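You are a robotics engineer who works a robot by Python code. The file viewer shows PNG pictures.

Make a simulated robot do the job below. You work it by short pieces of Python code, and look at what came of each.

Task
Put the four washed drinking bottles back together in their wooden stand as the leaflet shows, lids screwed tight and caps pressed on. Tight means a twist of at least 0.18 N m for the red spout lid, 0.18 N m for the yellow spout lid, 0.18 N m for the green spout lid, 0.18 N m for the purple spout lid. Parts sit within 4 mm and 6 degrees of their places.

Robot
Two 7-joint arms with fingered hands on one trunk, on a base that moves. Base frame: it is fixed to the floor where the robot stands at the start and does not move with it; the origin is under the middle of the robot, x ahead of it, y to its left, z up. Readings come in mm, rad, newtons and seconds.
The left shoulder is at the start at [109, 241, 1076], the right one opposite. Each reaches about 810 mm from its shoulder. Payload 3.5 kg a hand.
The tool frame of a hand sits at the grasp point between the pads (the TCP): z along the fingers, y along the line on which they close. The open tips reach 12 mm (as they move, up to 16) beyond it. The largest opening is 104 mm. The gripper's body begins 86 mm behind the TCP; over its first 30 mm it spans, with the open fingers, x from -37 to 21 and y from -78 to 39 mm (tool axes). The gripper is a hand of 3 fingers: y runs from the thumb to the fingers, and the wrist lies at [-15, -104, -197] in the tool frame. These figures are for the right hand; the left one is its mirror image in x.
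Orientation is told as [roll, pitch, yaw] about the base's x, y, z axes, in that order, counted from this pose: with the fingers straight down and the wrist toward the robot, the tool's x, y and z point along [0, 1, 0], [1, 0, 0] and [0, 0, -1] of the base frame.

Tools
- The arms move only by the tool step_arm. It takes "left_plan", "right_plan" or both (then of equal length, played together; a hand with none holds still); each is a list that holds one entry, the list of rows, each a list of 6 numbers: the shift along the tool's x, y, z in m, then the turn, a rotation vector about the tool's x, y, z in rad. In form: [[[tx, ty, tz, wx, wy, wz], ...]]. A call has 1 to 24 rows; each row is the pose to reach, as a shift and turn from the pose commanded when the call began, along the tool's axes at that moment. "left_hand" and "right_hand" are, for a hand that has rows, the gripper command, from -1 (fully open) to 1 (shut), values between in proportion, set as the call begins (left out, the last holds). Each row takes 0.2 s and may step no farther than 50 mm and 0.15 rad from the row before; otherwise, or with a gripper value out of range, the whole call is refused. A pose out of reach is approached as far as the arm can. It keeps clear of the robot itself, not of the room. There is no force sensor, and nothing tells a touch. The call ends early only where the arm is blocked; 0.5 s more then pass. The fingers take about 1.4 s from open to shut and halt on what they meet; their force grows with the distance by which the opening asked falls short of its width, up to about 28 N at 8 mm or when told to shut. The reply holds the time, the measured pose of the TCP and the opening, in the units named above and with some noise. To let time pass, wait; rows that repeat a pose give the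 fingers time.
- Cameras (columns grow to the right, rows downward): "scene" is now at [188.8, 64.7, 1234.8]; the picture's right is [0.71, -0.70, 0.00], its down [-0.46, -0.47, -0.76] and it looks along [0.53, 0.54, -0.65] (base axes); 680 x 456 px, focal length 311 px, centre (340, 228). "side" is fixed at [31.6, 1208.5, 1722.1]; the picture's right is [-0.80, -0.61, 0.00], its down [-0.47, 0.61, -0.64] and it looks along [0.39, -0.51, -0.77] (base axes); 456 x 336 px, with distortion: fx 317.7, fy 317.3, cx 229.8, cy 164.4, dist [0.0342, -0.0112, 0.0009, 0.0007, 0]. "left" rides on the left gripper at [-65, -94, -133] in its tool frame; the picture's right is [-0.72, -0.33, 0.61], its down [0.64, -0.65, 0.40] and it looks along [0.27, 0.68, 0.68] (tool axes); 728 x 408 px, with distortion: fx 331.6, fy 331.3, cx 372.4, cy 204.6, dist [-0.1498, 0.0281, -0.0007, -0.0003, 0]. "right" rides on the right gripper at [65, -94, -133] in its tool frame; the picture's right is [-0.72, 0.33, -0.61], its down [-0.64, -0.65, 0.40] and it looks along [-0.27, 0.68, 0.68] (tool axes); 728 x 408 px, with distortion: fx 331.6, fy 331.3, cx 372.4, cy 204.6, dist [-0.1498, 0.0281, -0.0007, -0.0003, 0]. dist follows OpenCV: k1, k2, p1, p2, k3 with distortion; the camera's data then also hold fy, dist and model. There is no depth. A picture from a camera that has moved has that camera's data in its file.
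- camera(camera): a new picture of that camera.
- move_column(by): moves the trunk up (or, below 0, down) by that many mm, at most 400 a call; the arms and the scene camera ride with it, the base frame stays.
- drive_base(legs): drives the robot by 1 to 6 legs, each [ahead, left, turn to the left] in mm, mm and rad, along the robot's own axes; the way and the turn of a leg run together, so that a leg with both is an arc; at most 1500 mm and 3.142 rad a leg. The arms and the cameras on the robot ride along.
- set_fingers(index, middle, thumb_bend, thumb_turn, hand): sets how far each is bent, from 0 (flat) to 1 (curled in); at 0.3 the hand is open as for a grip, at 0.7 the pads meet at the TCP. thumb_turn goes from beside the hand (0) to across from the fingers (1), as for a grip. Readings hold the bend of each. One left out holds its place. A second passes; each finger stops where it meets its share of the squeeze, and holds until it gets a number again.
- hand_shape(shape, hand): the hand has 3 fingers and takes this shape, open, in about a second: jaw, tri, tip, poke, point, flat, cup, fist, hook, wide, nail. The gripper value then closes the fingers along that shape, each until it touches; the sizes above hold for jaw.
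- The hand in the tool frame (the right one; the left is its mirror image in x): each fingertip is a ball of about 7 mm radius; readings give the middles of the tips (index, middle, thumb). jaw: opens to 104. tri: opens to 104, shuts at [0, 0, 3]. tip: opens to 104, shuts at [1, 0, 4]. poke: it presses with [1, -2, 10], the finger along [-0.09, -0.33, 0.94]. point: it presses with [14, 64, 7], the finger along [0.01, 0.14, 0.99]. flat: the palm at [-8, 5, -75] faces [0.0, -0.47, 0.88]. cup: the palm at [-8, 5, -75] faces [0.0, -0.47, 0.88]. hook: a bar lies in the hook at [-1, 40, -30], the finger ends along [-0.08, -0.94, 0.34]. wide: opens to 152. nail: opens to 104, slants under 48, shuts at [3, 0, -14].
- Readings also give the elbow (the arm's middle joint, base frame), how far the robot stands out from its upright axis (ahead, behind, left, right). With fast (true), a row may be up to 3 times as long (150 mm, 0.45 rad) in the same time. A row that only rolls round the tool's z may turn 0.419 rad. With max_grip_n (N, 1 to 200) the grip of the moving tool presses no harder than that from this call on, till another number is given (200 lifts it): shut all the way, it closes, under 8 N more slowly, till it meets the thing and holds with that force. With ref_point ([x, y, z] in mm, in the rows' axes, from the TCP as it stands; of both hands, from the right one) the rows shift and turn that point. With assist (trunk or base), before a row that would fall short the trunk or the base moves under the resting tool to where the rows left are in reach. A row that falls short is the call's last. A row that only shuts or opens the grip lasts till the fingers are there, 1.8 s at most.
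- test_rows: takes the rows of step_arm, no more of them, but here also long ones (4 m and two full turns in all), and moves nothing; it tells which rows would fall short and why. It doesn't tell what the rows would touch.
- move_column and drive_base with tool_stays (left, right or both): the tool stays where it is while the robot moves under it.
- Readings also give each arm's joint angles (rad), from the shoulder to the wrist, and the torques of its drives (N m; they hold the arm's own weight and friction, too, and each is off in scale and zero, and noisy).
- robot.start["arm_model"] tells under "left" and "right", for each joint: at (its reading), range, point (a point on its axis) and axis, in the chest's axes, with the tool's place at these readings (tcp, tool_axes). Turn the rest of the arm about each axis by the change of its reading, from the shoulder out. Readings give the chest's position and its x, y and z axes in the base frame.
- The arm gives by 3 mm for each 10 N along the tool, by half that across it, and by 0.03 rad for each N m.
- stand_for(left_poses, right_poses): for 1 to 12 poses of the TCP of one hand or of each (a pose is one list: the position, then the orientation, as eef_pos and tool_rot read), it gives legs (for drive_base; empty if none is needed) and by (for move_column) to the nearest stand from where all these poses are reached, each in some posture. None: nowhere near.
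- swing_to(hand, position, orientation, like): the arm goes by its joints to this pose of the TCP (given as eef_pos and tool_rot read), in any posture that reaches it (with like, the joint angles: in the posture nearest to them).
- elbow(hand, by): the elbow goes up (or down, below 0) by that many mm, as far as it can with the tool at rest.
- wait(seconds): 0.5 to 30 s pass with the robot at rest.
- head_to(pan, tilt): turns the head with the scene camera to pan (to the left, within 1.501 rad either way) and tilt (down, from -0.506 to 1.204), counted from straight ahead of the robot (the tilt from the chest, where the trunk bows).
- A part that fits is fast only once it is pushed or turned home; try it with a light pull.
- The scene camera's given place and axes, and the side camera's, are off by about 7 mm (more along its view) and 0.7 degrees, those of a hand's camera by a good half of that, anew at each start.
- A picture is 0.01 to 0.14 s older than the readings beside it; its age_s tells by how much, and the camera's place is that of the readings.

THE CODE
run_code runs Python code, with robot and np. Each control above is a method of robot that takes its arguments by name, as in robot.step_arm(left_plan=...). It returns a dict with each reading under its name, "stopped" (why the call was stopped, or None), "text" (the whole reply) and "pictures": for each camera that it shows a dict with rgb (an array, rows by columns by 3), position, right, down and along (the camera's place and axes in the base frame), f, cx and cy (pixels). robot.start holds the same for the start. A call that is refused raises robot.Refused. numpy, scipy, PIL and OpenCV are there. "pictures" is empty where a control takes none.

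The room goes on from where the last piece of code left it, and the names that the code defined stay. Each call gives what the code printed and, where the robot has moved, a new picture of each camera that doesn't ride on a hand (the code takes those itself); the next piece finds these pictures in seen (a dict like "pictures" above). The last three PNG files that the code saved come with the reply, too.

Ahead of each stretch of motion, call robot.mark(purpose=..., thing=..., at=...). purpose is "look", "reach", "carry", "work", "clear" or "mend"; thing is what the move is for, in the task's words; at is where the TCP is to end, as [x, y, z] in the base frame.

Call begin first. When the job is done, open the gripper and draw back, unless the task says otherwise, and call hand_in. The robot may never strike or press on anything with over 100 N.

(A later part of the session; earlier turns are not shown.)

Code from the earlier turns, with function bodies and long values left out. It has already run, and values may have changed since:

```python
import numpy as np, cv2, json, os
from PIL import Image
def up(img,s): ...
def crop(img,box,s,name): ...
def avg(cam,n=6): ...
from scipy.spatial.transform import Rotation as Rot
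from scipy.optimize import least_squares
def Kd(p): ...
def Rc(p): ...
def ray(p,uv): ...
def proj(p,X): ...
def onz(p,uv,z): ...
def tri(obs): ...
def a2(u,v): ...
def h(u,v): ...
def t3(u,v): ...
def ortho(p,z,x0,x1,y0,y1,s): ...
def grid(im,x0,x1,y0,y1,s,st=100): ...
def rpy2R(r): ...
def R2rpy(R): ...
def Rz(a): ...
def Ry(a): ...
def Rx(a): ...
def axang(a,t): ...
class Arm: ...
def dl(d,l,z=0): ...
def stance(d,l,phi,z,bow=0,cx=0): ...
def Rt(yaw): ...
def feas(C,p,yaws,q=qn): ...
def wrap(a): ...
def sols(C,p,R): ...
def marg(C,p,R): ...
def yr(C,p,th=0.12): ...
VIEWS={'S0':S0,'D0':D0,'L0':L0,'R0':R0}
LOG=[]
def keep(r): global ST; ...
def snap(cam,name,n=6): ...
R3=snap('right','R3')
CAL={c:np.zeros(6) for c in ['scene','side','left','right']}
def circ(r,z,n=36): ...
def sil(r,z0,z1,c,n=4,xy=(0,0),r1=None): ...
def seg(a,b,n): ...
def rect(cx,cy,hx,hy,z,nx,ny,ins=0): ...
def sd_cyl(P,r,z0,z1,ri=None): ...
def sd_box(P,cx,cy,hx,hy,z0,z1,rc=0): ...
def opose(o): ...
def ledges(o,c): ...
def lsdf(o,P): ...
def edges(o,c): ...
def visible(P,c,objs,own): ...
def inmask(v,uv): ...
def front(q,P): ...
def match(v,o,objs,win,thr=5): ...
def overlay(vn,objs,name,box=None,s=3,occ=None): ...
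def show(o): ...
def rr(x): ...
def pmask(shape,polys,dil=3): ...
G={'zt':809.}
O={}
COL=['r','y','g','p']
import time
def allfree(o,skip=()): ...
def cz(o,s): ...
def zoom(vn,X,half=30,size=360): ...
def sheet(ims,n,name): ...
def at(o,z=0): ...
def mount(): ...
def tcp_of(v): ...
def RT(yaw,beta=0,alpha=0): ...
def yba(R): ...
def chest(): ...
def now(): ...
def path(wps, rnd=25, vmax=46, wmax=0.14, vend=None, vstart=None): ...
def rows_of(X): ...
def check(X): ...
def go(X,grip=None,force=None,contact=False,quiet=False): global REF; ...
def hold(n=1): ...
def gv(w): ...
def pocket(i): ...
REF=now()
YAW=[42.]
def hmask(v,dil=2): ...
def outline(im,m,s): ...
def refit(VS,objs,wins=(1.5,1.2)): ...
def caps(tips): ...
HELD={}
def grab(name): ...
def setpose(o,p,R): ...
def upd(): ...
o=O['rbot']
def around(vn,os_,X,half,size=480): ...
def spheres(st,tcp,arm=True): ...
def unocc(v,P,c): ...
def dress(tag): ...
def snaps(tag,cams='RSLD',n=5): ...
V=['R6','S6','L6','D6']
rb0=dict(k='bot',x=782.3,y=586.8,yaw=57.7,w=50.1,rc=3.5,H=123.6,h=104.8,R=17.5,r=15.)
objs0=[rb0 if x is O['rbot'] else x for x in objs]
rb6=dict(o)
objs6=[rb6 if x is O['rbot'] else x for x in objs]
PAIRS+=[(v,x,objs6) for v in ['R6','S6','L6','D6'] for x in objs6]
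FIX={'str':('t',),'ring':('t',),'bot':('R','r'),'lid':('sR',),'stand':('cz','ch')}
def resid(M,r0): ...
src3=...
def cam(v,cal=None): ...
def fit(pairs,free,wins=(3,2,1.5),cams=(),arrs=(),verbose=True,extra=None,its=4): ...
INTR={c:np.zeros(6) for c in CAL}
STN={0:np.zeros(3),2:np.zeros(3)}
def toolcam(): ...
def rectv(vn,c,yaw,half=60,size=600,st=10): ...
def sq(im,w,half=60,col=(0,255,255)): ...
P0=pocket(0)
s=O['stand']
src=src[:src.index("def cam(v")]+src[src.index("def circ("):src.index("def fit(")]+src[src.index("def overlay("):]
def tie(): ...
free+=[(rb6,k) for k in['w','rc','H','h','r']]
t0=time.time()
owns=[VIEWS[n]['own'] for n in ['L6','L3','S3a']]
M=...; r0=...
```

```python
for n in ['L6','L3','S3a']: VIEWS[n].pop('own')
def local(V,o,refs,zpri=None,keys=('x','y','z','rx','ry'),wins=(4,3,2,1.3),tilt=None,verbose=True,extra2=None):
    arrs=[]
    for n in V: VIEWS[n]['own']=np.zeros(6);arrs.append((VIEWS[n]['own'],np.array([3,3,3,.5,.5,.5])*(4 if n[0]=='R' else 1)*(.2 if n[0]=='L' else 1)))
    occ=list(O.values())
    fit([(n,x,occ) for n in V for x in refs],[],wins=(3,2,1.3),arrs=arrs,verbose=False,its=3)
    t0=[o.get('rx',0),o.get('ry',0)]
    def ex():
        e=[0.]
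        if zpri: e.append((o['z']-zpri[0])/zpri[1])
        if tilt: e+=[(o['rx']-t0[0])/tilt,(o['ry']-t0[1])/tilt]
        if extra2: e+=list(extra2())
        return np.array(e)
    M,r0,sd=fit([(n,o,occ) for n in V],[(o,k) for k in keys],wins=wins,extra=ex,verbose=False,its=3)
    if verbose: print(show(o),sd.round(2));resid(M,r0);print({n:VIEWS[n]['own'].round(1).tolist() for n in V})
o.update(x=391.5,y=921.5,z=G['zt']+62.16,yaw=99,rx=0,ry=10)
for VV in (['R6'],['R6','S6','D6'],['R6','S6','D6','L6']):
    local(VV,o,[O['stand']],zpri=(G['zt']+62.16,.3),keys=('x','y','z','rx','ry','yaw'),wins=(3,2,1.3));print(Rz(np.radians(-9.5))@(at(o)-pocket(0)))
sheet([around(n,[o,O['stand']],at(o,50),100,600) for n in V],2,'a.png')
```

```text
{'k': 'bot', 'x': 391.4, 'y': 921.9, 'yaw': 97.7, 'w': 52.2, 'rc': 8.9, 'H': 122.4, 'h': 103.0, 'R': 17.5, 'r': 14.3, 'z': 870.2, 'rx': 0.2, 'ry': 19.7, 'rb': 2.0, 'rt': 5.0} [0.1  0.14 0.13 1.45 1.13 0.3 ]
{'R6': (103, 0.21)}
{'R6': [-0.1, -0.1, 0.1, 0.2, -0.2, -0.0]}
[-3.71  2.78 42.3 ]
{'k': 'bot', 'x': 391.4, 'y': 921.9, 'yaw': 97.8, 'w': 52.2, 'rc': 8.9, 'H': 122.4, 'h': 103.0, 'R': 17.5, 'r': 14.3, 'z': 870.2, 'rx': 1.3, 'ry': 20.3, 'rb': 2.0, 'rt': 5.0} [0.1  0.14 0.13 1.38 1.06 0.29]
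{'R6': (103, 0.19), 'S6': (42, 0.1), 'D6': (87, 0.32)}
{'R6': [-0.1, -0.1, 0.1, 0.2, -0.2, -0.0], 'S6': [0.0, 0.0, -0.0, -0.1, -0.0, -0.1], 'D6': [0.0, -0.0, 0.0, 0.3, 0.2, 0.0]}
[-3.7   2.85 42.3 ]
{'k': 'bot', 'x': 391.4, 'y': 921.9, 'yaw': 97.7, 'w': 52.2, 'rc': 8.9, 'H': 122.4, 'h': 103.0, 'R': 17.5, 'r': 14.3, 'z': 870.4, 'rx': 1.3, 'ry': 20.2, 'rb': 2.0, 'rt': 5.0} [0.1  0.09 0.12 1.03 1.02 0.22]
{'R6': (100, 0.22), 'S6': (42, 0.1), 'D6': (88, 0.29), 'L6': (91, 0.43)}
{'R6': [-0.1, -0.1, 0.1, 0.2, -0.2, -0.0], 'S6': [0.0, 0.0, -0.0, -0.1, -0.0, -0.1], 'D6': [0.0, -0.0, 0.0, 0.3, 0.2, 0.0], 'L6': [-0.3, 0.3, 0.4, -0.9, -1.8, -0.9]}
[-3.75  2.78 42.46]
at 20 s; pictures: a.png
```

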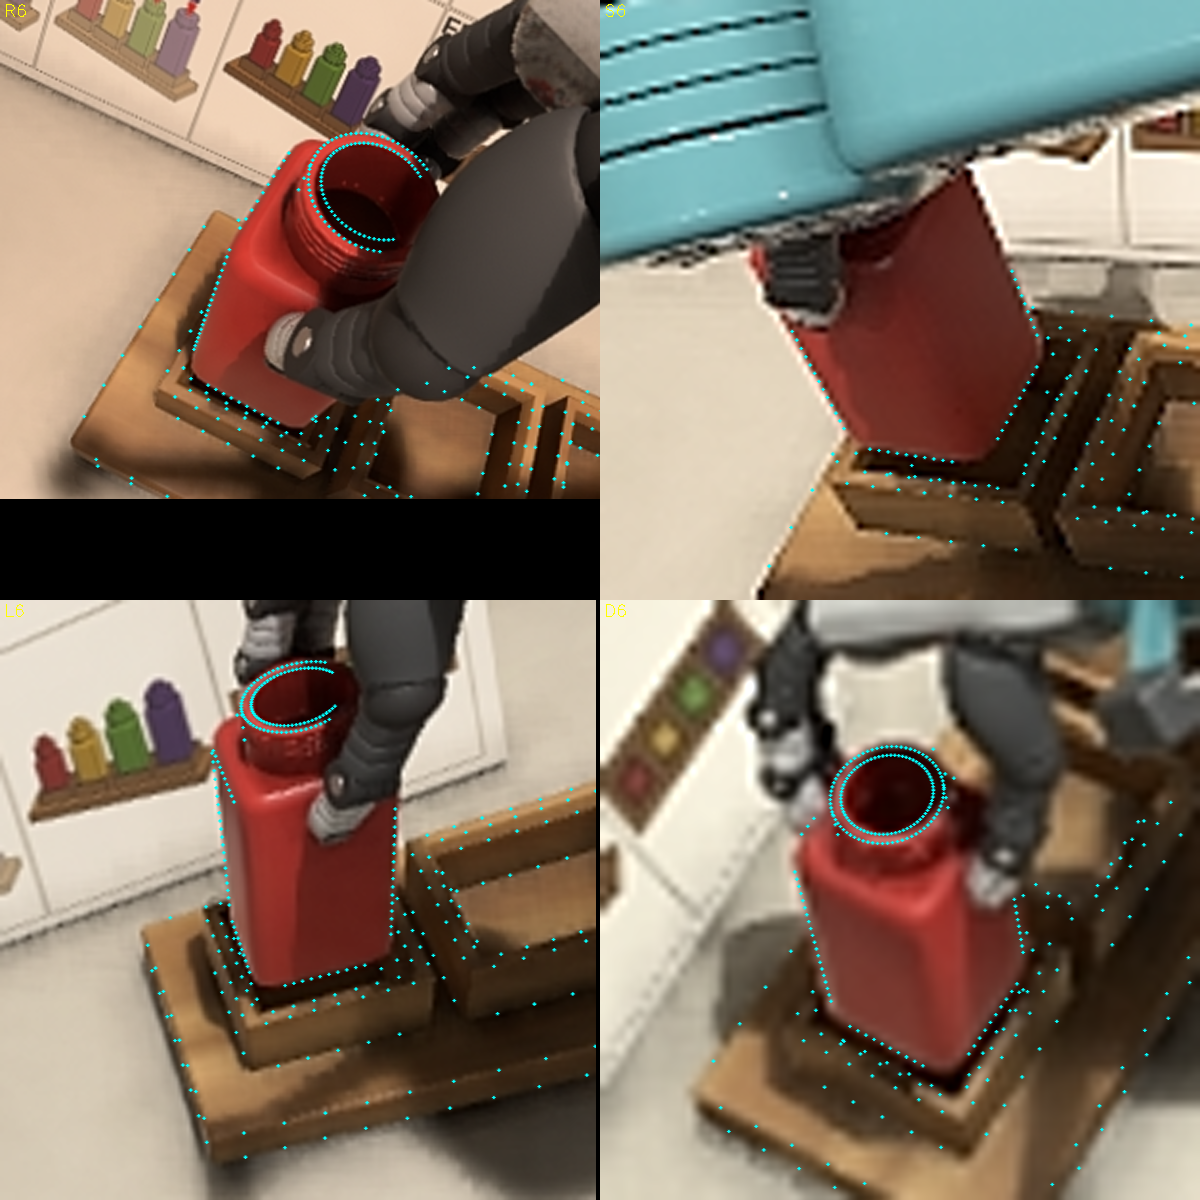

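```python
def tcp_for(p,R):
    Rt_=R@HELD['R'].T;a=yba(Rt_);a[0]+=360*round((YAW[0]-a[0])/360);return np.r_[np.array(p)-Rt_@HELD['p'],a]
def upright(yaw): return Rz(np.radians(yaw))
grab('rbot');print(HELD['p'])
P0=pocket(0);Ru=upright(O['stand']['yaw']+90)
X=np.array([tcp_for(P0+[0,0,dz],Ru) for dz in(38,33,27,17,8,2.5,-.8)]);print(X)
r=go(X,contact=True);upd();print(show(o),r['right_fingertips'])
V=snaps('7');local(V,o,[O['stand']],keys=('x','y','z','rx','ry','yaw'),wins=(3,2,1.3));print(Rz(np.radians(-9.5))@(at(o)-pocket(0)))
sheet([around(n,[o,O['stand']],at(o,50),100,500) for n in V],2,'a.png')
```

```text
[-28.82  -4.88  90.24]
[[399.36 916.79 960.64  11.68  19.91  -1.1 ]
 [399.36 916.79 955.64  11.68  19.91  -1.1 ]
 [399.36 916.79 949.64  11.68  19.91  -1.1 ]
 [399.36 916.79 939.64  11.68  19.91  -1.1 ]
 [399.36 916.79 930.64  11.68  19.91  -1.1 ]
 [399.36 916.79 925.14  11.68  19.91  -1.1 ]
 [399.36 916.79 921.84  11.68  19.91  -1.1 ]]
t 21.7 tcp [400.35 917.5  921.92] [11.47 19.86 -1.57] err [0.99 0.71 0.08] [ 1. -8. -6.] w 46.4 elbow [406.6, 563.5, 1172.2]
{'k': 'bot', 'x': 397.3, 'y': 920.5, 'yaw': 99.1, 'w': 52.2, 'rc': 8.9, 'H': 122.4, 'h': 103.0, 'R': 17.5, 'r': 14.3, 'z': 827.2, 'rx': 0.5, 'ry': -7.7, 'rb': 2.0, 'rt': 5.0} [[5.4, 29.0, 4.0], [-10.5, 29.1, 4.0], [1.5, -33.9, 3.3]]
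{'k': 'bot', 'x': 396.3, 'y': 918.0, 'yaw': 96.1, 'w': 52.2, 'rc': 8.9, 'H': 122.4, 'h': 103.0, 'R': 17.5, 'r': 14.3, 'z': 833.0, 'rx': -14.3, 'ry': -41.1, 'rb': 2.0, 'rt': 5.0} [0.5  0.24 0.36 2.06 3.21 0.6 ]
{'R7': (102, 0.23), 'S7': (3, 1.03), 'L7': (28, 0.42), 'D7': (58, 0.24)}
{'R7': [-0.1, 0.3, -0.1, -0.5, -0.2, -0.0], 'S7': [0.1, 0.0, -0.1, -0.2, -0.0, -0.4], 'L7': [0.2, 0.0, -0.1, -0.0, 1.1, -0.6], 'D7': [0.1, -0.0, 0.0, 0.3, 0.4, -0.0]}
[ 0.49 -1.86  5.13]
at 22 s; pictures: scene, side, a.png
```

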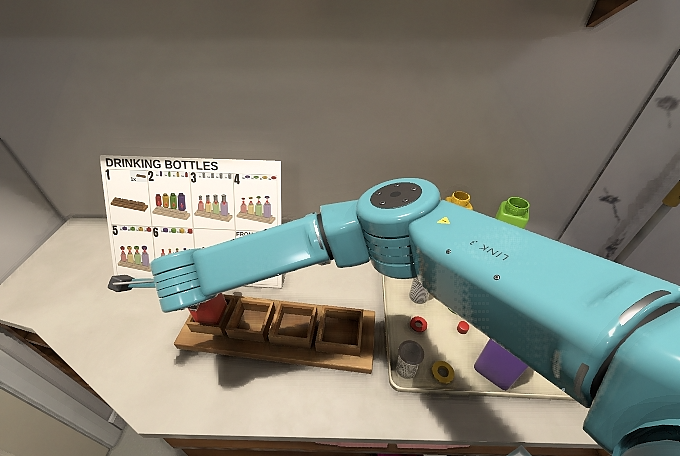

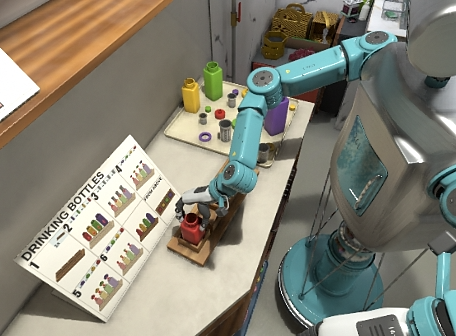

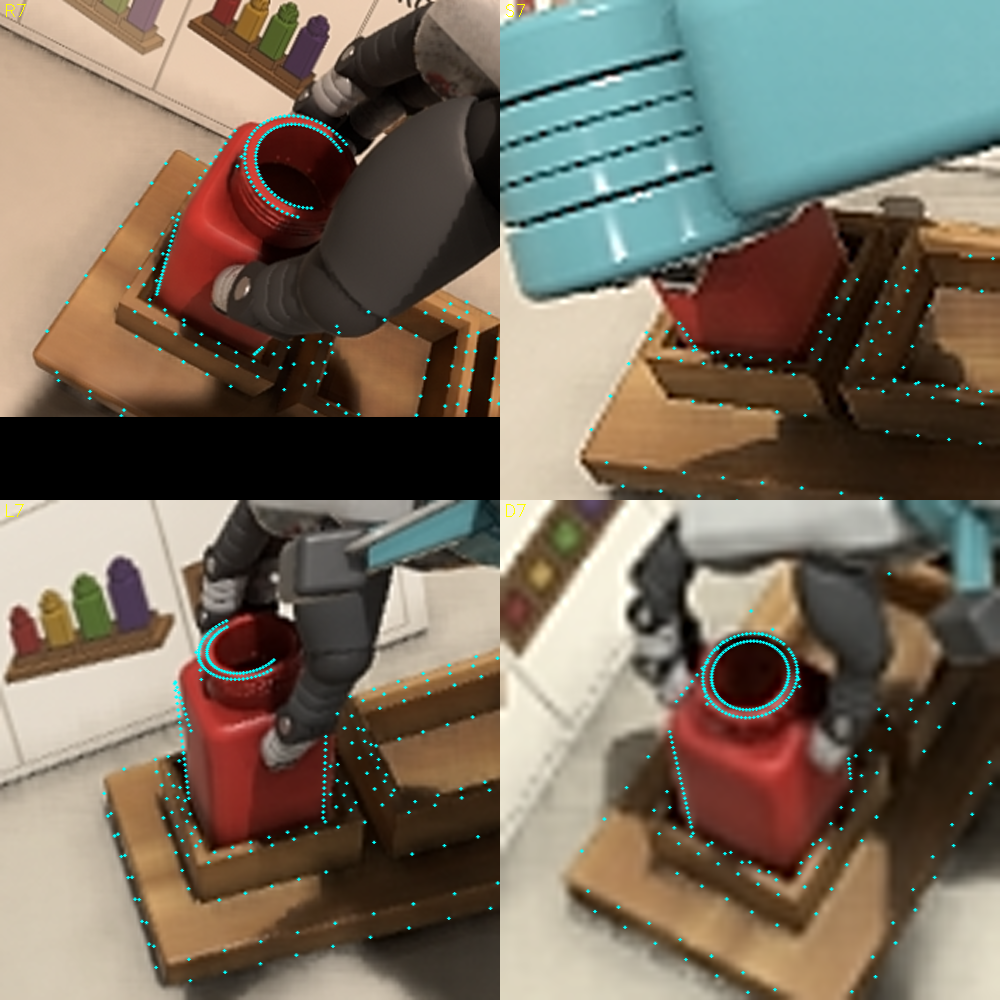

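```python
def pair(a,b,box,s,name):
    x0,y0,x1,y1=box;A=VIEWS[a]['rgb'][y0:y1,x0:x1];B=VIEWS[b]['rgb'][y0:y1,x0:x1]
    ims=[cv2.resize(x,None,fx=s,fy=s,interpolation=cv2.INTER_CUBIC) for x in(A,B)]
    e=cv2.Canny(cv2.GaussianBlur(ims[0],(0,0),2),20,45);C_=ims[1].copy();C_[e>0]=(0,255,255);Image.fromarray(np.hstack([ims[0],C_])).save(name)
pair('R6','R7',(265,190,425,390),4.5,'a.png')
print(LOG[-2]['right_joint torques'],LOG[-1]['right_joint torques'])
```

```text
[13.75, -0.31, 4.86, 1.06, -0.75, -0.03, 0.11] [13.51, -1.71, 4.65, 0.85, -0.52, 0.05, 0.02]
at 22 s; pictures: a.png
```

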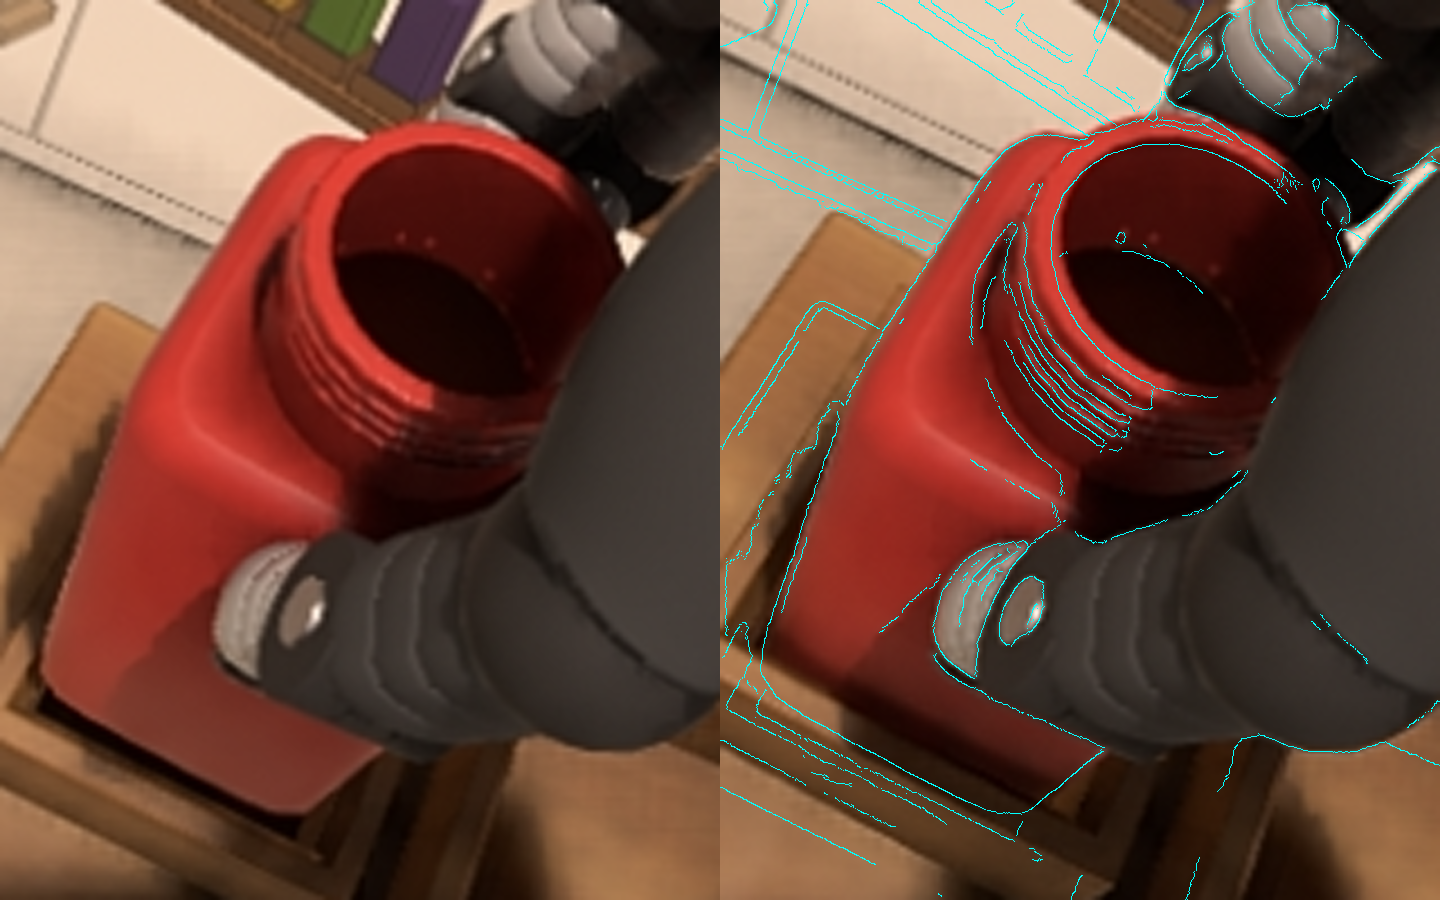

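```python
def placed(name,p,yaw=0): setpose(O[name],np.array(p,float),upright(yaw))
placed('rbot',pocket(0),O['stand']['yaw']+90)
def release(w,at_,thing):
    robot.mark(purpose='clear',thing=thing,at=np.round(at_).tolist());return go(hold(),grip=gv(w),contact=True)
def gp(o,dz,yaw,beta=0,dy=2.3,dx=0):
    R=RT(yaw,beta);return np.r_[at(o,dz)+dy*R[:,1]+dx*Rz(np.radians(yaw))[:,1],yaw,beta,0]
r=release(76,REF[0]+[0,0,70],'red bottle')
o=O['ybot'];g=gp(o,o['h']-9,o['yaw']-90,20);p=REF[0]
X=path([[p[0],p[1],p[2]+75,10,20],[470,770,1040,0,20],[g[0]-25,g[1]+20,1030,g[3],20],g+[0,0,65,0,0,0]],rnd=22);check(X)
robot.mark(purpose='reach',thing='yellow bottle',at=g[:3].round().tolist())
r=go(X,grip=gv(79));V=snaps('8')
sheet([around('R8',[o],at(o,100),100,600),around('S8',[O['rbot'],O['stand']],at(O['rbot'],50),100,600)],2,'a.png')
```

```text
t 23.0 tcp [400.28 917.5  921.97] [11.47 19.86 -1.54] err [0.91 0.72 0.13] [ 0. -7. -6.] w 76.6 elbow [406.6, 563.5, 1172.2]
18 rows; margins [0.48 0.5  0.59 0.62 0.59 0.56 0.54 0.5  0.5  0.48 0.49 0.48 0.49 0.49 0.52 0.53 0.61 0.64]
every row is in reach
right fingertips at the last pose, as now bent (base frame): [[847.0, 407.0, 990.0], [832.0, 401.0, 984.0], [809.0, 491.0, 989.0]]
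t 27.1 tcp [824.23 445.69 990.79] [-69.15  20.1   -0.01] err [-2.22 -2.11  2.01] [ 0. -2. -2.] w 80.0 elbow [494.6, 338.2, 1219.8]
at 27 s; pictures: scene, side, a.png
```

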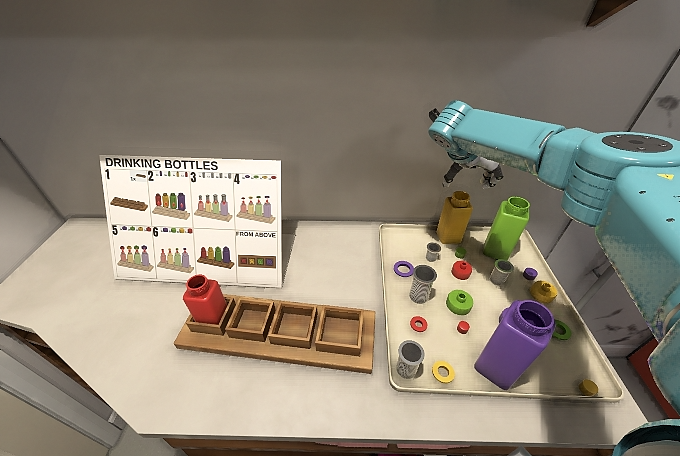

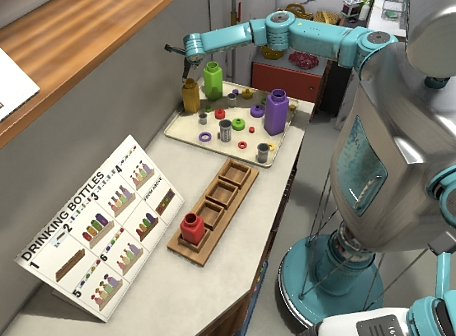

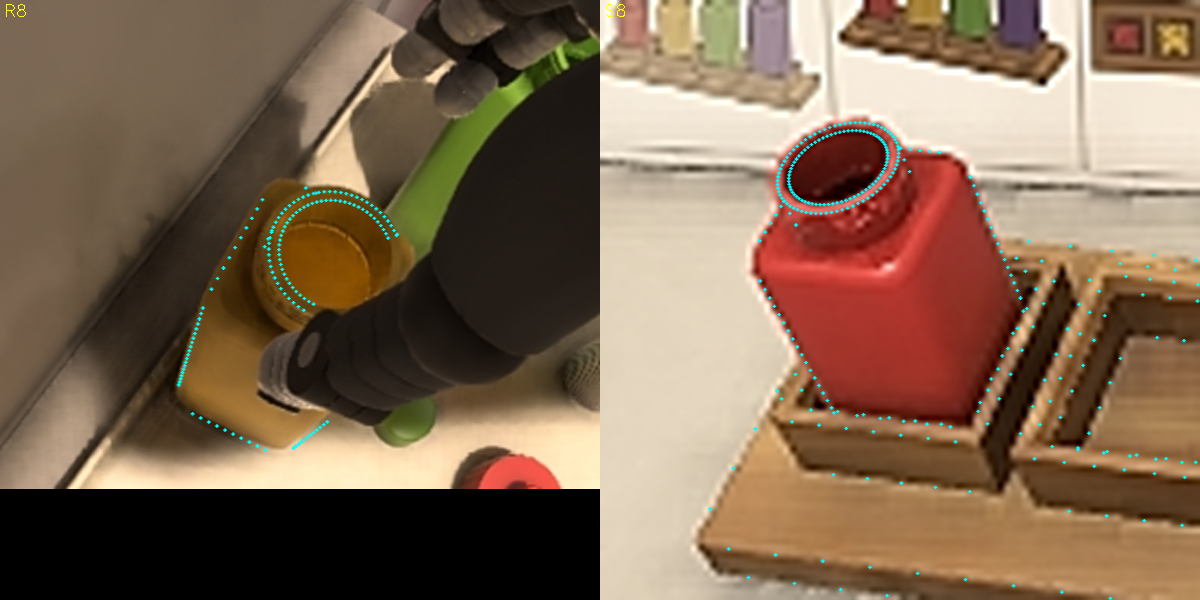

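```python
O['ybot'].update(w=57,rc=9.5,r=17.2,H=143.5,h=123.8);O['gbot'].update(w=62,rc=10.5,r=19.7,H=164,h=144)
def refine(o,V,keys=('x','y'),wins=(3,2,1.3),sig=None):
    x0={k:o[k] for k in keys};occ=list(O.values())
    M,r0,sd=fit([(n,o,occ) for n in V],[(o,k) for k in keys],wins=wins,verbose=False,its=3);print('refined',{k:(round(float(o[k]),1),round(float(o[k]-x0[k]),1)) for k in keys},end=' ');resid(M,r0)
refine(o,['R8','S8','D8'],('x','y','yaw','H'))
yb0=dict(o)
g=gp(o,o['h']-9,o['yaw']-90,20)
r=go(path([g]));r=go(hold(),grip=1,force=12,contact=True);print(r['right_fingertips'])
def grasped(name):
    grab(name);HELD['z0']=now()[0][2];HELD['zb']=at(O[name])[2]
grasped('ybot')
assert 50<r['right_grip_width']<60
def hover_bot(i,yaw,dz=42): return tcp_for(pocket(i)+[0,0,dz],upright(O['stand']['yaw']+yaw))
hv=hover_bot(1,90);print(hv);p=REF[0]
X=path([[p[0]-6,p[1],p[2]+80,g[3],20],[760,520,1030,-50,20],[520,720,1030,0,20],hv+[0,0,35,0,0,0],hv],rnd=20);check(X)
robot.mark(purpose='carry',thing='yellow bottle',at=(hv[:3]-[0,0,42]).round().tolist())
r=go(X);upd();print(r['right_fingertips'])
V=snaps('9')
def measure_bot(V,i):
    o=O[HELD['name']];zk=HELD['zb']+now()[0][2]-HELD['z0']
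    local(V,o,[O['stand']],zpri=(zk,.3),keys=('x','y','z','rx','ry','yaw'),wins=(5,3,2,1.3),tilt=30);print('off',Rz(np.radians(-9.5))@(at(o)-pocket(i)))
    sheet([around(n,[o,O['stand']],at(o,55),105,550) for n in V],2,'a.png')
measure_bot(V,1)
```

```text
refined {'x': (827.1, 1.4), 'y': (449.5, -0.5), 'yaw': (19.5, -1.4), 'H': (143.2, -0.3)} {'R8': (75, 0.17), 'S8': (116, 0.24), 'D8': (97, 0.23)}
t 28.1 tcp [827.74 448.72 922.88] [-70.71  20.41   0.01] err [-0.11  1.4  -0.08] [ 2. -7. -4.] w 80.0 elbow [490.5, 371.8, 1183.9]
t 29.9 tcp [827.71 448.73 922.44] [-70.65  20.4   -0.03] err [-0.02  0.02 -0.44] [-1. -0.  1.] w 51.9 elbow [490.5, 371.8, 1183.9]
[[6.3, 32.5, 4.3], [-11.3, 32.5, 4.1], [0.2, -36.3, 3.2]]
[410.47 836.01 984.19   9.31  20.4   -0.03]
17 rows; margins [0.69 0.65 0.59 0.56 0.59 0.57 0.55 0.58 0.57 0.54 0.51 0.5  0.54 0.59 0.62 0.62 0.61]
every row is in reach
right fingertips at the last pose, as now bent (base frame): [[441.0, 847.0, 983.0], [445.0, 831.0, 977.0], [375.0, 830.0, 982.0]]
t 33.9 tcp [411.53 835.34 984.52] [ 9.13 20.42  0.3 ] err [ 1.06 -0.67  0.33] [-1.  6. -1.] w 51.1 elbow [458.6, 493.7, 1208.2]
[[6.3, 32.5, 4.3], [-11.3, 32.5, 4.1], [0.2, -36.3, 3.2]]
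{'k': 'bot', 'x': 405.5, 'y': 833.7, 'yaw': 98.7, 'w': 57.0, 'rc': 9.5, 'H': 143.2, 'h': 123.8, 'R': 20.0, 'r': 17.2, 'rb': 2.0, 'rt': 5.0, 'z': 870.2, 'rx': -10.4, 'ry': 15.5} [0.15 0.16 0.13 1.36 1.45 0.43]
{'R9': (95, 0.35), 'S9': (48, 0.31), 'L9': (21, 0.62), 'D9': (91, 0.24)}
{'R9': [-0.2, 0.7, -0.3, -1.3, -0.6, -0.1], 'S9': [0.0, 0.0, -0.1, -0.1, 0.1, 0.0], 'L9': [0.1, 0.0, 0.1, 0.2, -0.1, 0.1], 'D9': [0.0, -0.0, 0.0, 0.3, 0.2, 0.0]}
off [-4.35 -1.06 42.34]
at 34 s; pictures: scene, side, a.png
```

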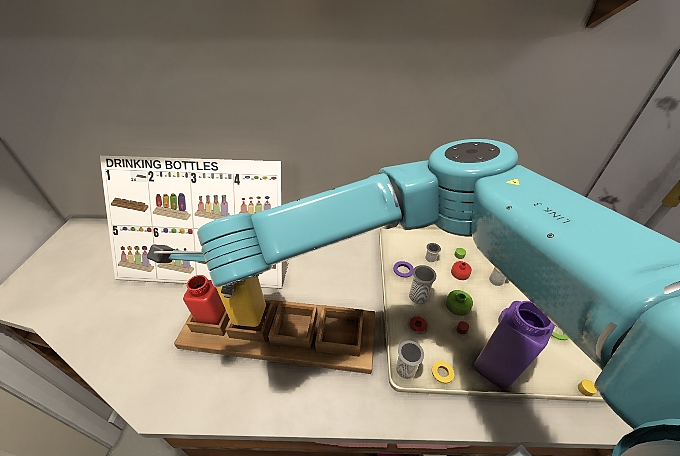

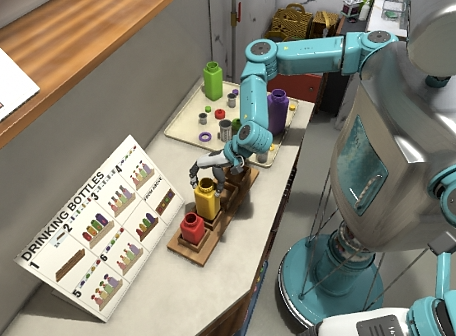

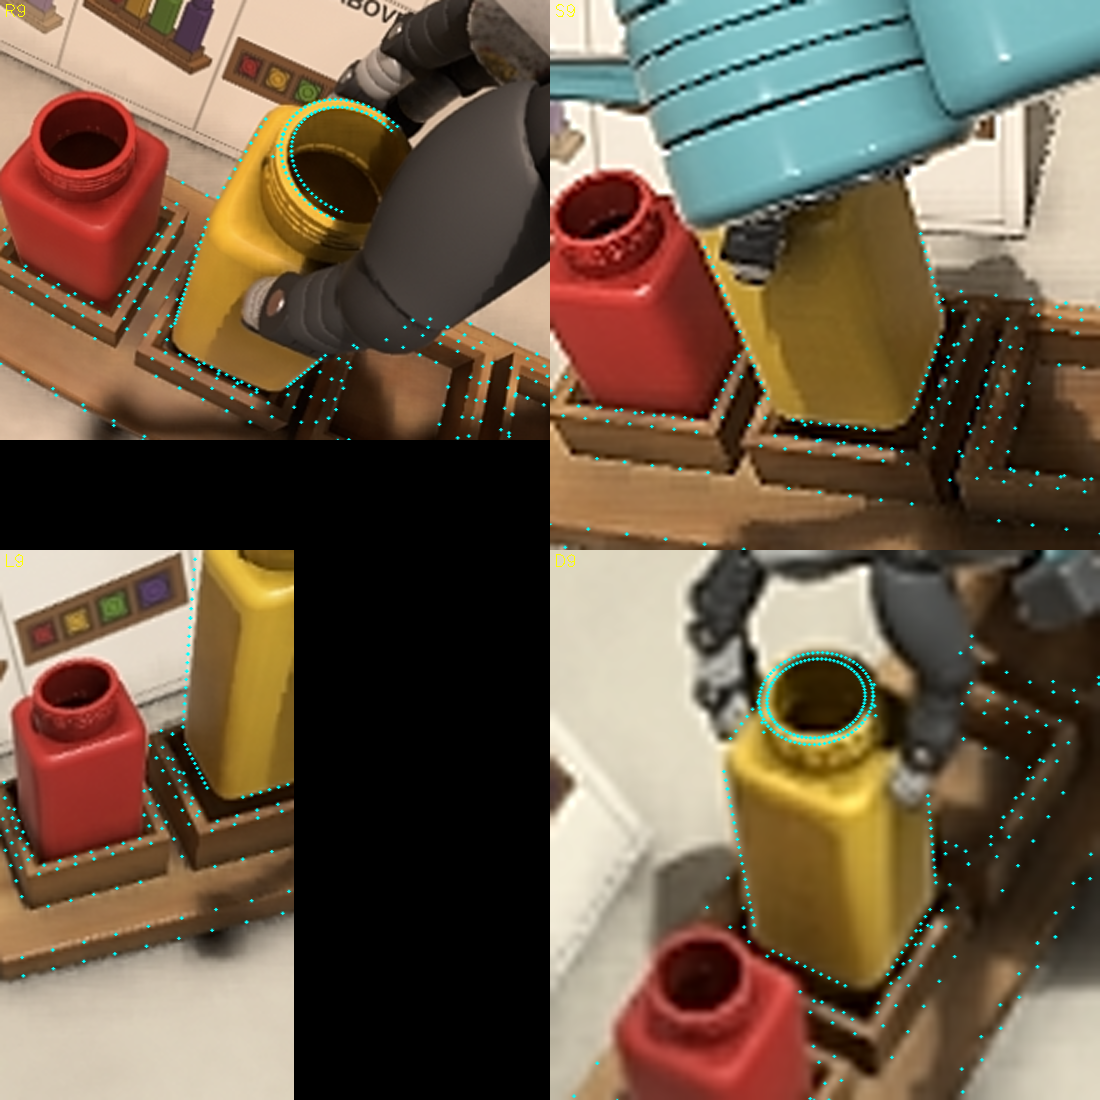

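```python
def seat_bot(i,yaw,tag):
    grab(HELD['name']);P0=pocket(i);Ru=upright(O['stand']['yaw']+yaw)
    X=np.array([tcp_for(P0+[0,0,dz],Ru) for dz in(38,33,27,17,8,2.5,-.8)]);print(X[-1])
    r=go(X,contact=True);upd();print(r['right_fingertips']);V=snaps(tag,'R');return r
def slid(a,b,name):
    # shift of the held thing in the hand picture, by its top edges
    o=O[name];x=dict(o);n=[]
    va,vb=VIEWS[a],VIEWS[b];Rr=np.eye(3)
    p,R=vb['tcp'];setpose(x,p+R@HELD['p'],R@HELD['R']);z0=x['z']
    fit([(b,x,[x]+[y for y in O.values() if y is not o])],[(x,'z')],wins=(6,3,2),verbose=False);print('slid up',round(x['z']-z0,1));return x['z']-z0
r=seat_bot(1,90,'10');s_=slid('R9','R10','ybot');pair('R9','R10',(255,180,435,400),4,'b.png')
assert abs(s_)<2.5
placed('ybot',pocket(1),O['stand']['yaw']+90)
r=release(80,REF[0]+[0,0,70],'yellow bottle')
o=O['gbot'];g=gp(o,o['h']-9,o['yaw'],10);p=REF[0]
X=path([[p[0],p[1],p[2]+75,9,20],[480,720,1050,5,18],[g[0]-30,g[1]+30,1045,g[3],10],g+[0,0,65,0,0,0]],rnd=22);check(X)
robot.mark(purpose='reach',thing='green bottle',at=g[:3].round().tolist())
r=go(X,grip=gv(84));V=snaps('11','RSD');refine(o,V,('x','y','yaw','H'))
sheet([around('R11',[o],at(o,110),100,600),around('S11',[O['ybot'],O['rbot'],O['stand']],at(O['ybot'],50),120,600)],2,'a.png')
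```

```text
[413.87 835.98 941.46  10.3   20.86  -0.73]
t 35.6 tcp [413.06 835.16 943.2 ] [10.42 20.59 -0.68] err [-0.81 -0.83  1.74] [-5.  0.  2.] w 51.1 elbow [455.6, 498.3, 1184.8]
[[6.3, 32.5, 4.3], [-11.3, 32.5, 4.1], [0.2, -36.3, 3.2]]
slid up 1.6
t 37.0 tcp [412.12 835.35 941.21] [10.4  20.67 -0.64] err [-1.75 -0.63 -0.25] [-3.  1.  2.] w 80.2 elbow [456.8, 498.9, 1181.9]
18 rows; margins [0.62 0.63 0.59 0.49 0.41 0.36 0.35 0.35 0.38 0.42 0.49 0.58 0.68 0.8  0.95 1.05 1.08 1.12]
every row is in reach
right fingertips at the last pose, as now bent (base frame): [[855.0, 326.0, 1008.0], [853.0, 310.0, 1005.0], [760.0, 331.0, 1008.0]]
t 41.2 tcp [ 807.14  326.37 1011.53] [-7.48  9.86 -0.15] err [-0.37  1.16  3.37] [-3. -2.  1.] w 83.7 elbow [441.2, 182.5, 1243.6]
refined {'x': (804.4, -0.8), 'y': (325.8, 0.2), 'yaw': (-9.2, -1.6), 'H': (165.4, 1.4)} {'R11': (117, 0.26), 'S11': (102, 0.19), 'D11': (118, 0.21)}
at 41 s; pictures: scene, side, b.png, a.png
```

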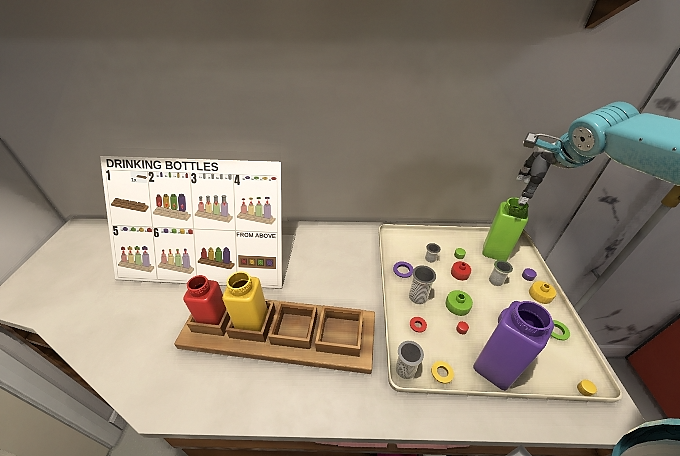

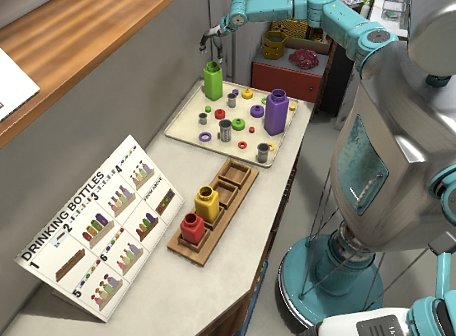

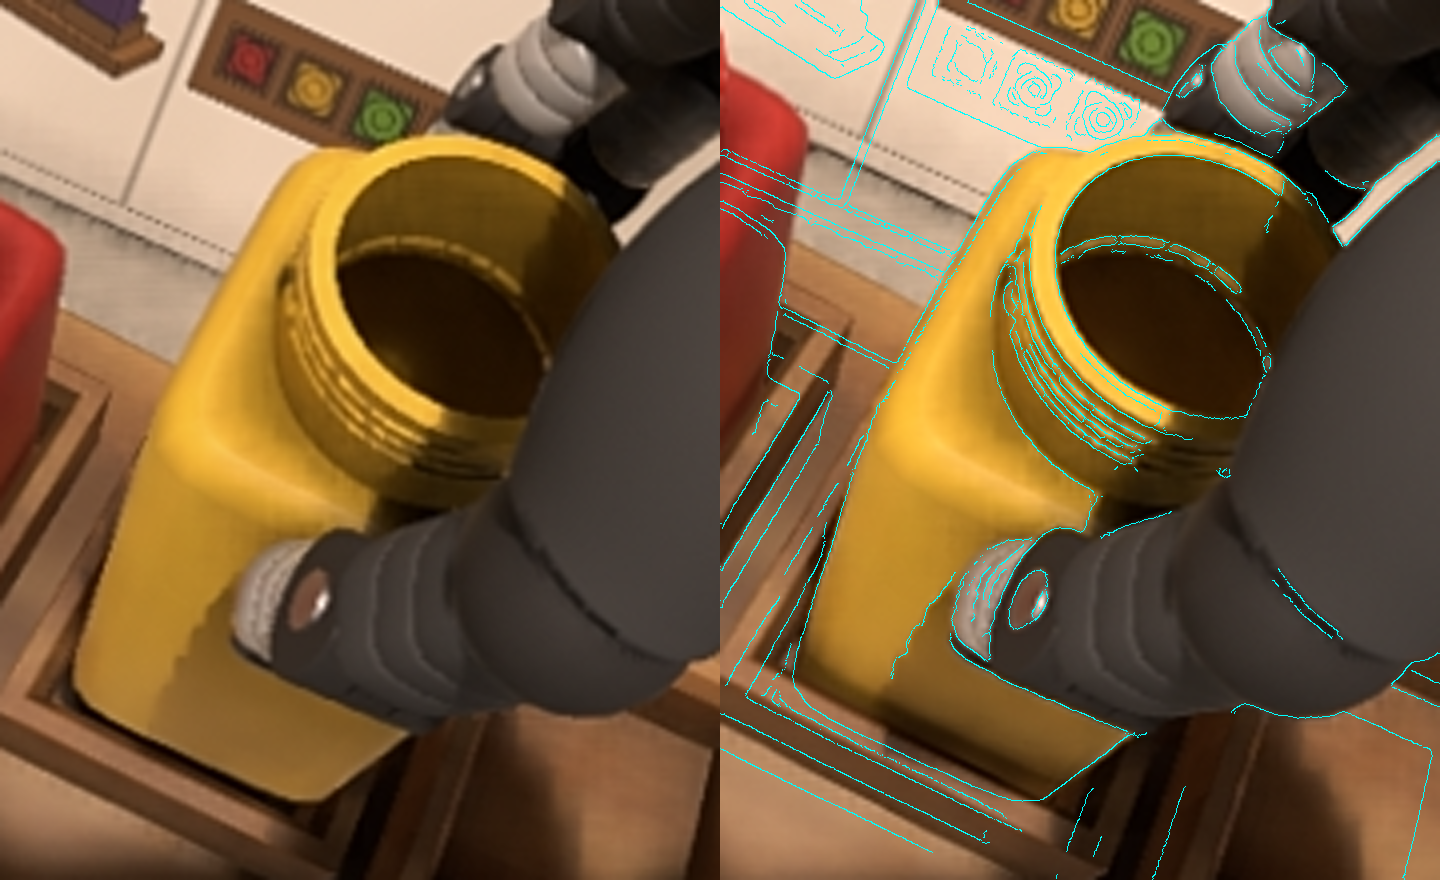

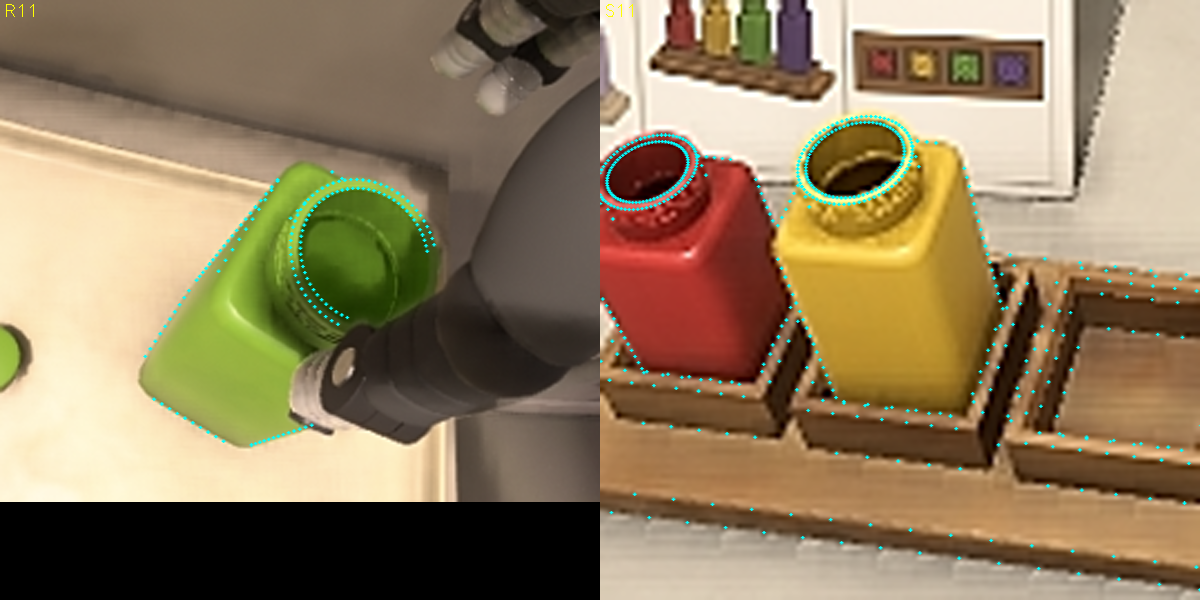

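```python
E=[l for l in LOG if 'true' in l];print(len(E))
cont=[0,0,1,0,1,1,0,0,1,0,1,1,0]
def H(p,R): M=np.eye(4);M[:3,:3]=R;M[:3,3]=p;return M
prev=H(*tcp_of(R3));Ds=[]
for l,c in zip(E,cont):
    Ds.append(np.linalg.inv(prev)@H(*l['ref']));prev=H(*l['ref']) if c else H(*l['true'])
def errs(x):
    Cm=H(*tcp_of(R3))@H(x[:3],Rot.from_rotvec(x[3:]/1000).as_matrix());out=[]
    for l,D in zip(E,Ds):
        Cm=Cm@D;p,R=l['true'];out.append(np.r_[p-Cm[:3,3],Rot.from_matrix(R@Cm[:3,:3].T).as_rotvec()*1000])
    return np.array(out),Cm
s_=least_squares(lambda x:(errs(x)[0]*[1,1,1,.25,.25,.25]).ravel(),np.zeros(6));print(s_.x);print(errs(s_.x)[0])
```

```text
13
[-0.98 -0.82  0.85  0.72 -1.19  0.44]
[[ 0.54 -0.33 -0.14 -4.32  0.34 -0.71]
 [ 0.33 -0.07 -0.2  -2.31  1.98 -0.33]
 [ 0.48 -0.11 -0.31 -3.24  1.61 -0.39]
 [-0.34 -0.7  -0.09  0.6   4.05  4.96]
 [ 0.49  0.05 -0.02  1.11 -3.61 -1.48]
 [ 0.41  0.05  0.03  1.   -3.09 -1.31]
 [-0.12 -0.7  -0.1   1.02  2.4   2.89]
 [-0.4   0.78 -0.19  3.5  -4.37 -0.99]
 [-0.42  0.79 -0.62  2.84 -4.44 -0.26]
 [ 0.77  0.31 -0.33  2.86  1.13 -2.12]
 [-0.09 -0.4   1.41 -1.95  1.15  0.29]
 [-1.02 -0.21 -0.58 -0.62  2.07  0.28]
 [-0.65  0.56  1.14  0.16 -1.12 -0.77]]
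at 41 s; pictures: none, as the robot has not moved
```

```python
Cm=errs(s_.x)[1];REF=(Cm[:3,3].copy(),Cm[:3,:3].copy());ERR=[]
def go(X,grip=None,force=None,contact=False,quiet=False):
    global REF
    X=np.array(X,float)
    parts=[X] if len(X)<=24 else np.array_split(X,int(np.ceil(len(X)/24)))
    for Xi in parts:
        kw={}
        if grip is not None: kw['right_hand']=float(grip)
        if force is not None: kw['max_grip_n']=force
        r=keep(robot.step_arm(right_plan=[rows_of(Xi)],**kw));REF=(Xi[-1][:3].copy(),RT(*Xi[-1][3:]));YAW[0]=Xi[-1][3]
        if r['stopped']: break
    p,R=now();e=p-REF[0];ea=Rot.from_matrix(R@REF[1].T).as_rotvec()*1000
    if not quiet: print('t',r['t'],'tcp',p,yba(R),'err',e,ea.round(0),'w',r['right_grip_width'],'elbow',r['right_elbow'])
    LOG[-1]['true']=(p,R);LOG[-1]['ref']=REF
    if r['stopped'] or np.linalg.norm(e)>12: print(r['text']);raise RuntimeError('stopped')
    if not contact: ERR.append(np.r_[e,ea])
    return r
def check(X,verbose=False):
    C=chest();m=[marg(C,x[:3],RT(*x[3:])) for x in X];t=robot.test_rows(right_plan=[rows_of(X[-24:])])
    ok='every row is in reach' in t['text'];print(len(X),'rows; least margin',round(min(m),2),'ok' if ok else t['text']);assert ok
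gb0=dict(o)
g=gp(o,o['h']-9,o['yaw']+.7,10,dy=3)
r=go(path([g]));r=go(hold(),grip=1,force=12,contact=True);print(r['right_fingertips'])
grasped('gbot');assert 54<r['right_grip_width']<65
hv=hover_bot(2,0)+[2.5,.4,0,0,0,0];print(hv);p=REF[0]
X=path([[p[0]-4,p[1],p[2]+95,g[3],10],[740,420,1065,0,10],[500,680,1060,8,10],hv+[0,0,35,0,0,0],hv],rnd=20);check(X)
robot.mark(purpose='carry',thing='green bottle',at=(hv[:3]-[0,0,42]).round().tolist())
r=go(X);upd();print(r['right_fingertips'])
V=snaps('12','RSD');measure_bot(V,2)
```

```text
t 42.4 tcp [806.92 325.13 944.58] [-8.28 10.   -0.06] err [-0.43 -0.19  1.42] [-0. -1.  3.] w 83.7 elbow [449.6, 197.9, 1225.6]
t 43.9 tcp [806.78 324.92 944.6 ] [-8.29  9.96 -0.05] err [-0.57 -0.4   1.44] [-1. -1.  3.] w 58.7 elbow [449.6, 197.9, 1225.6]
[[6.1, 36.5, 4.0], [-11.9, 37.8, 3.9], [0.7, -36.0, 2.9]]
[ 429.54  746.79 1006.34   10.37    9.96   -0.05]
17 rows; least margin 0.37 ok
t 47.8 tcp [ 430.66  746.18 1007.  ] [10.46  9.91 -0.09] err [ 1.11 -0.61  0.65] [-1. -1.  2.] w 57.5 elbow [482.5, 445.9, 1207.7]
[[6.1, 36.5, 4.0], [-10.7, 36.3, 4.2], [0.7, -36.0, 2.9]]
{'k': 'bot', 'x': 428.7, 'y': 744.8, 'yaw': 10.6, 'w': 62.0, 'rc': 10.5, 'H': 165.4, 'h': 144.0, 'R': 22.5, 'r': 19.7, 'rb': 2.0, 'rt': 5.0, 'z': 870.6, 'rx': -4.7, 'ry': -8.2} [0.14 0.19 0.14 1.22 1.1  0.35]
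{'R12': (106, 0.34), 'S12': (60, 0.22), 'D12': (74, 0.21)}
{'R12': [-0.3, 0.1, -0.2, -0.2, -0.7, 0.0], 'S12': [0.0, 0.0, 0.0, -0.1, 0.0, 0.2], 'D12': [0.0, -0.0, 0.1, 0.2, 0.2, 0.0]}
off [ 3.92 -2.28 42.7 ]
at 48 s; pictures: scene, side, a.png
```

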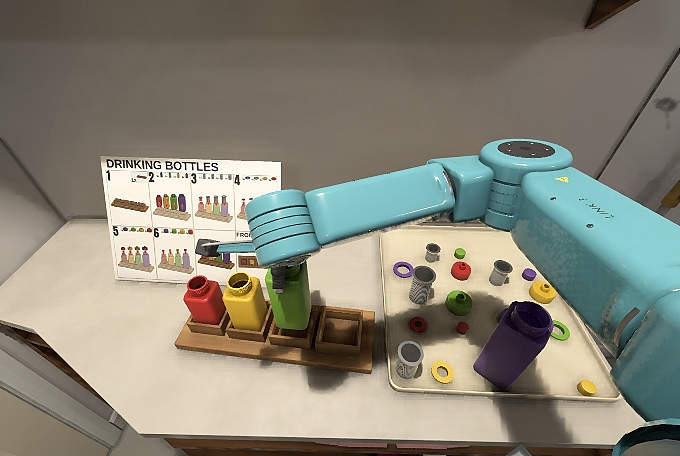

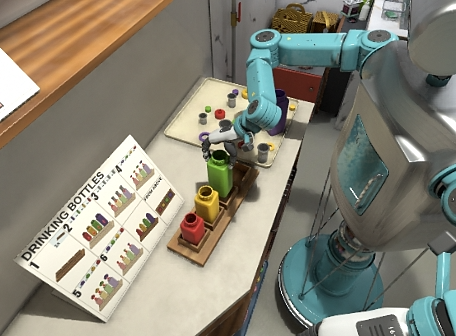

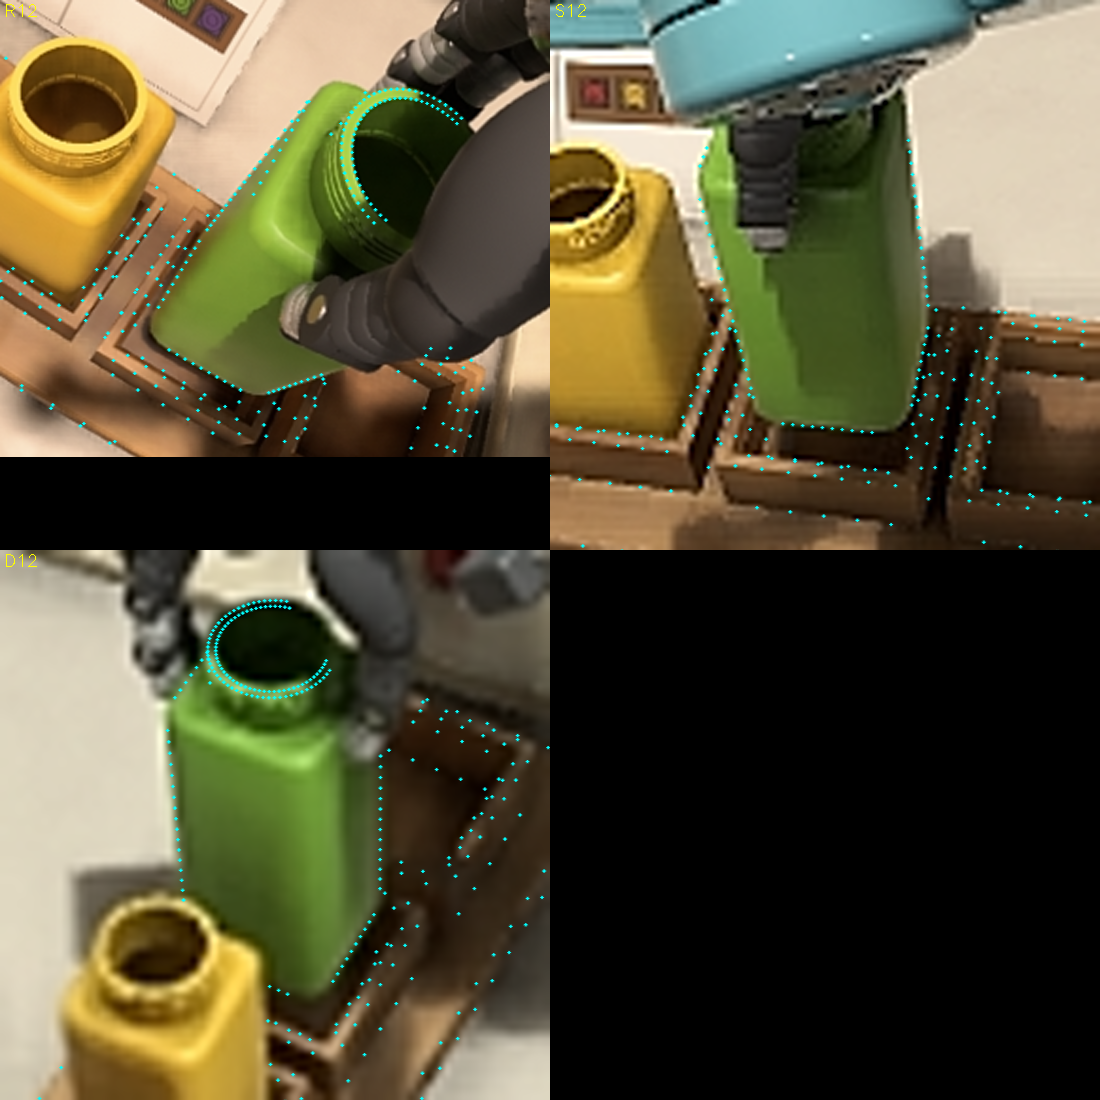

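```python
r=seat_bot(2,0,'13');s_=slid('R12','R13','gbot')
assert abs(s_)<2.5
placed('gbot',pocket(2),O['stand']['yaw'])
r=release(84,REF[0]+[0,0,70],'green bottle')
o=O['pbot'];o.update(w=67,rc=11.7,r=22.2);g=gp(o,o['h']-9,o['yaw'],20,dy=1.5);p=REF[0]
X=path([[p[0],p[1],p[2]+78,11,10],[500,560,1060,45,14],[g[0]+5,g[1]+20,1060,g[3],20],g+[0,0,65,0,0,0]],rnd=22);check(X)
robot.mark(purpose='reach',thing='purple bottle',at=g[:3].round().tolist())
r=go(X,grip=gv(89));V=snaps('14','RSD');refine(o,V,('x','y','yaw','H'))
sheet([around('R14',[o],at(o,130),110,600),around('S14',[O['ybot'],O['gbot'],O['stand']],at(O['gbot'],70),120,600)],2,'a.png')
```

```text
[427.54 747.08 963.48   9.31  10.26   0.33]
t 49.5 tcp [427.93 747.66 963.77] [ 9.24 10.34  0.48] err [0.39 0.58 0.28] [ 1.  3. -1.] w 57.5 elbow [480.4, 442.8, 1186.1]
[[6.1, 36.5, 4.0], [-10.7, 36.3, 4.2], [0.7, -36.0, 2.9]]
slid up 0.5
t 50.9 tcp [427.09 747.74 962.59] [ 9.28 10.3   0.42] err [-0.44  0.65 -0.9 ] [ 1.  2. -0.] w 85.5 elbow [474.4, 442.8, 1183.7]
13 rows; least margin 0.16 ok
t 53.9 tcp [ 470.86  346.4  1025.62] [64.05 19.95 -0.07] err [-0.14 -0.52 -1.36] [ 1. -1.  1.] w 90.1 elbow [266.7, 63.5, 1255.3]
refined {'x': (469.8, -0.5), 'y': (345.0, -0.6), 'yaw': (62.5, -1.5), 'H': (184.4, 0.2)} {'R14': (64, 0.27), 'S14': (99, 0.18), 'D14': (113, 0.34)}
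at 54 s; pictures: scene, side, a.png
```

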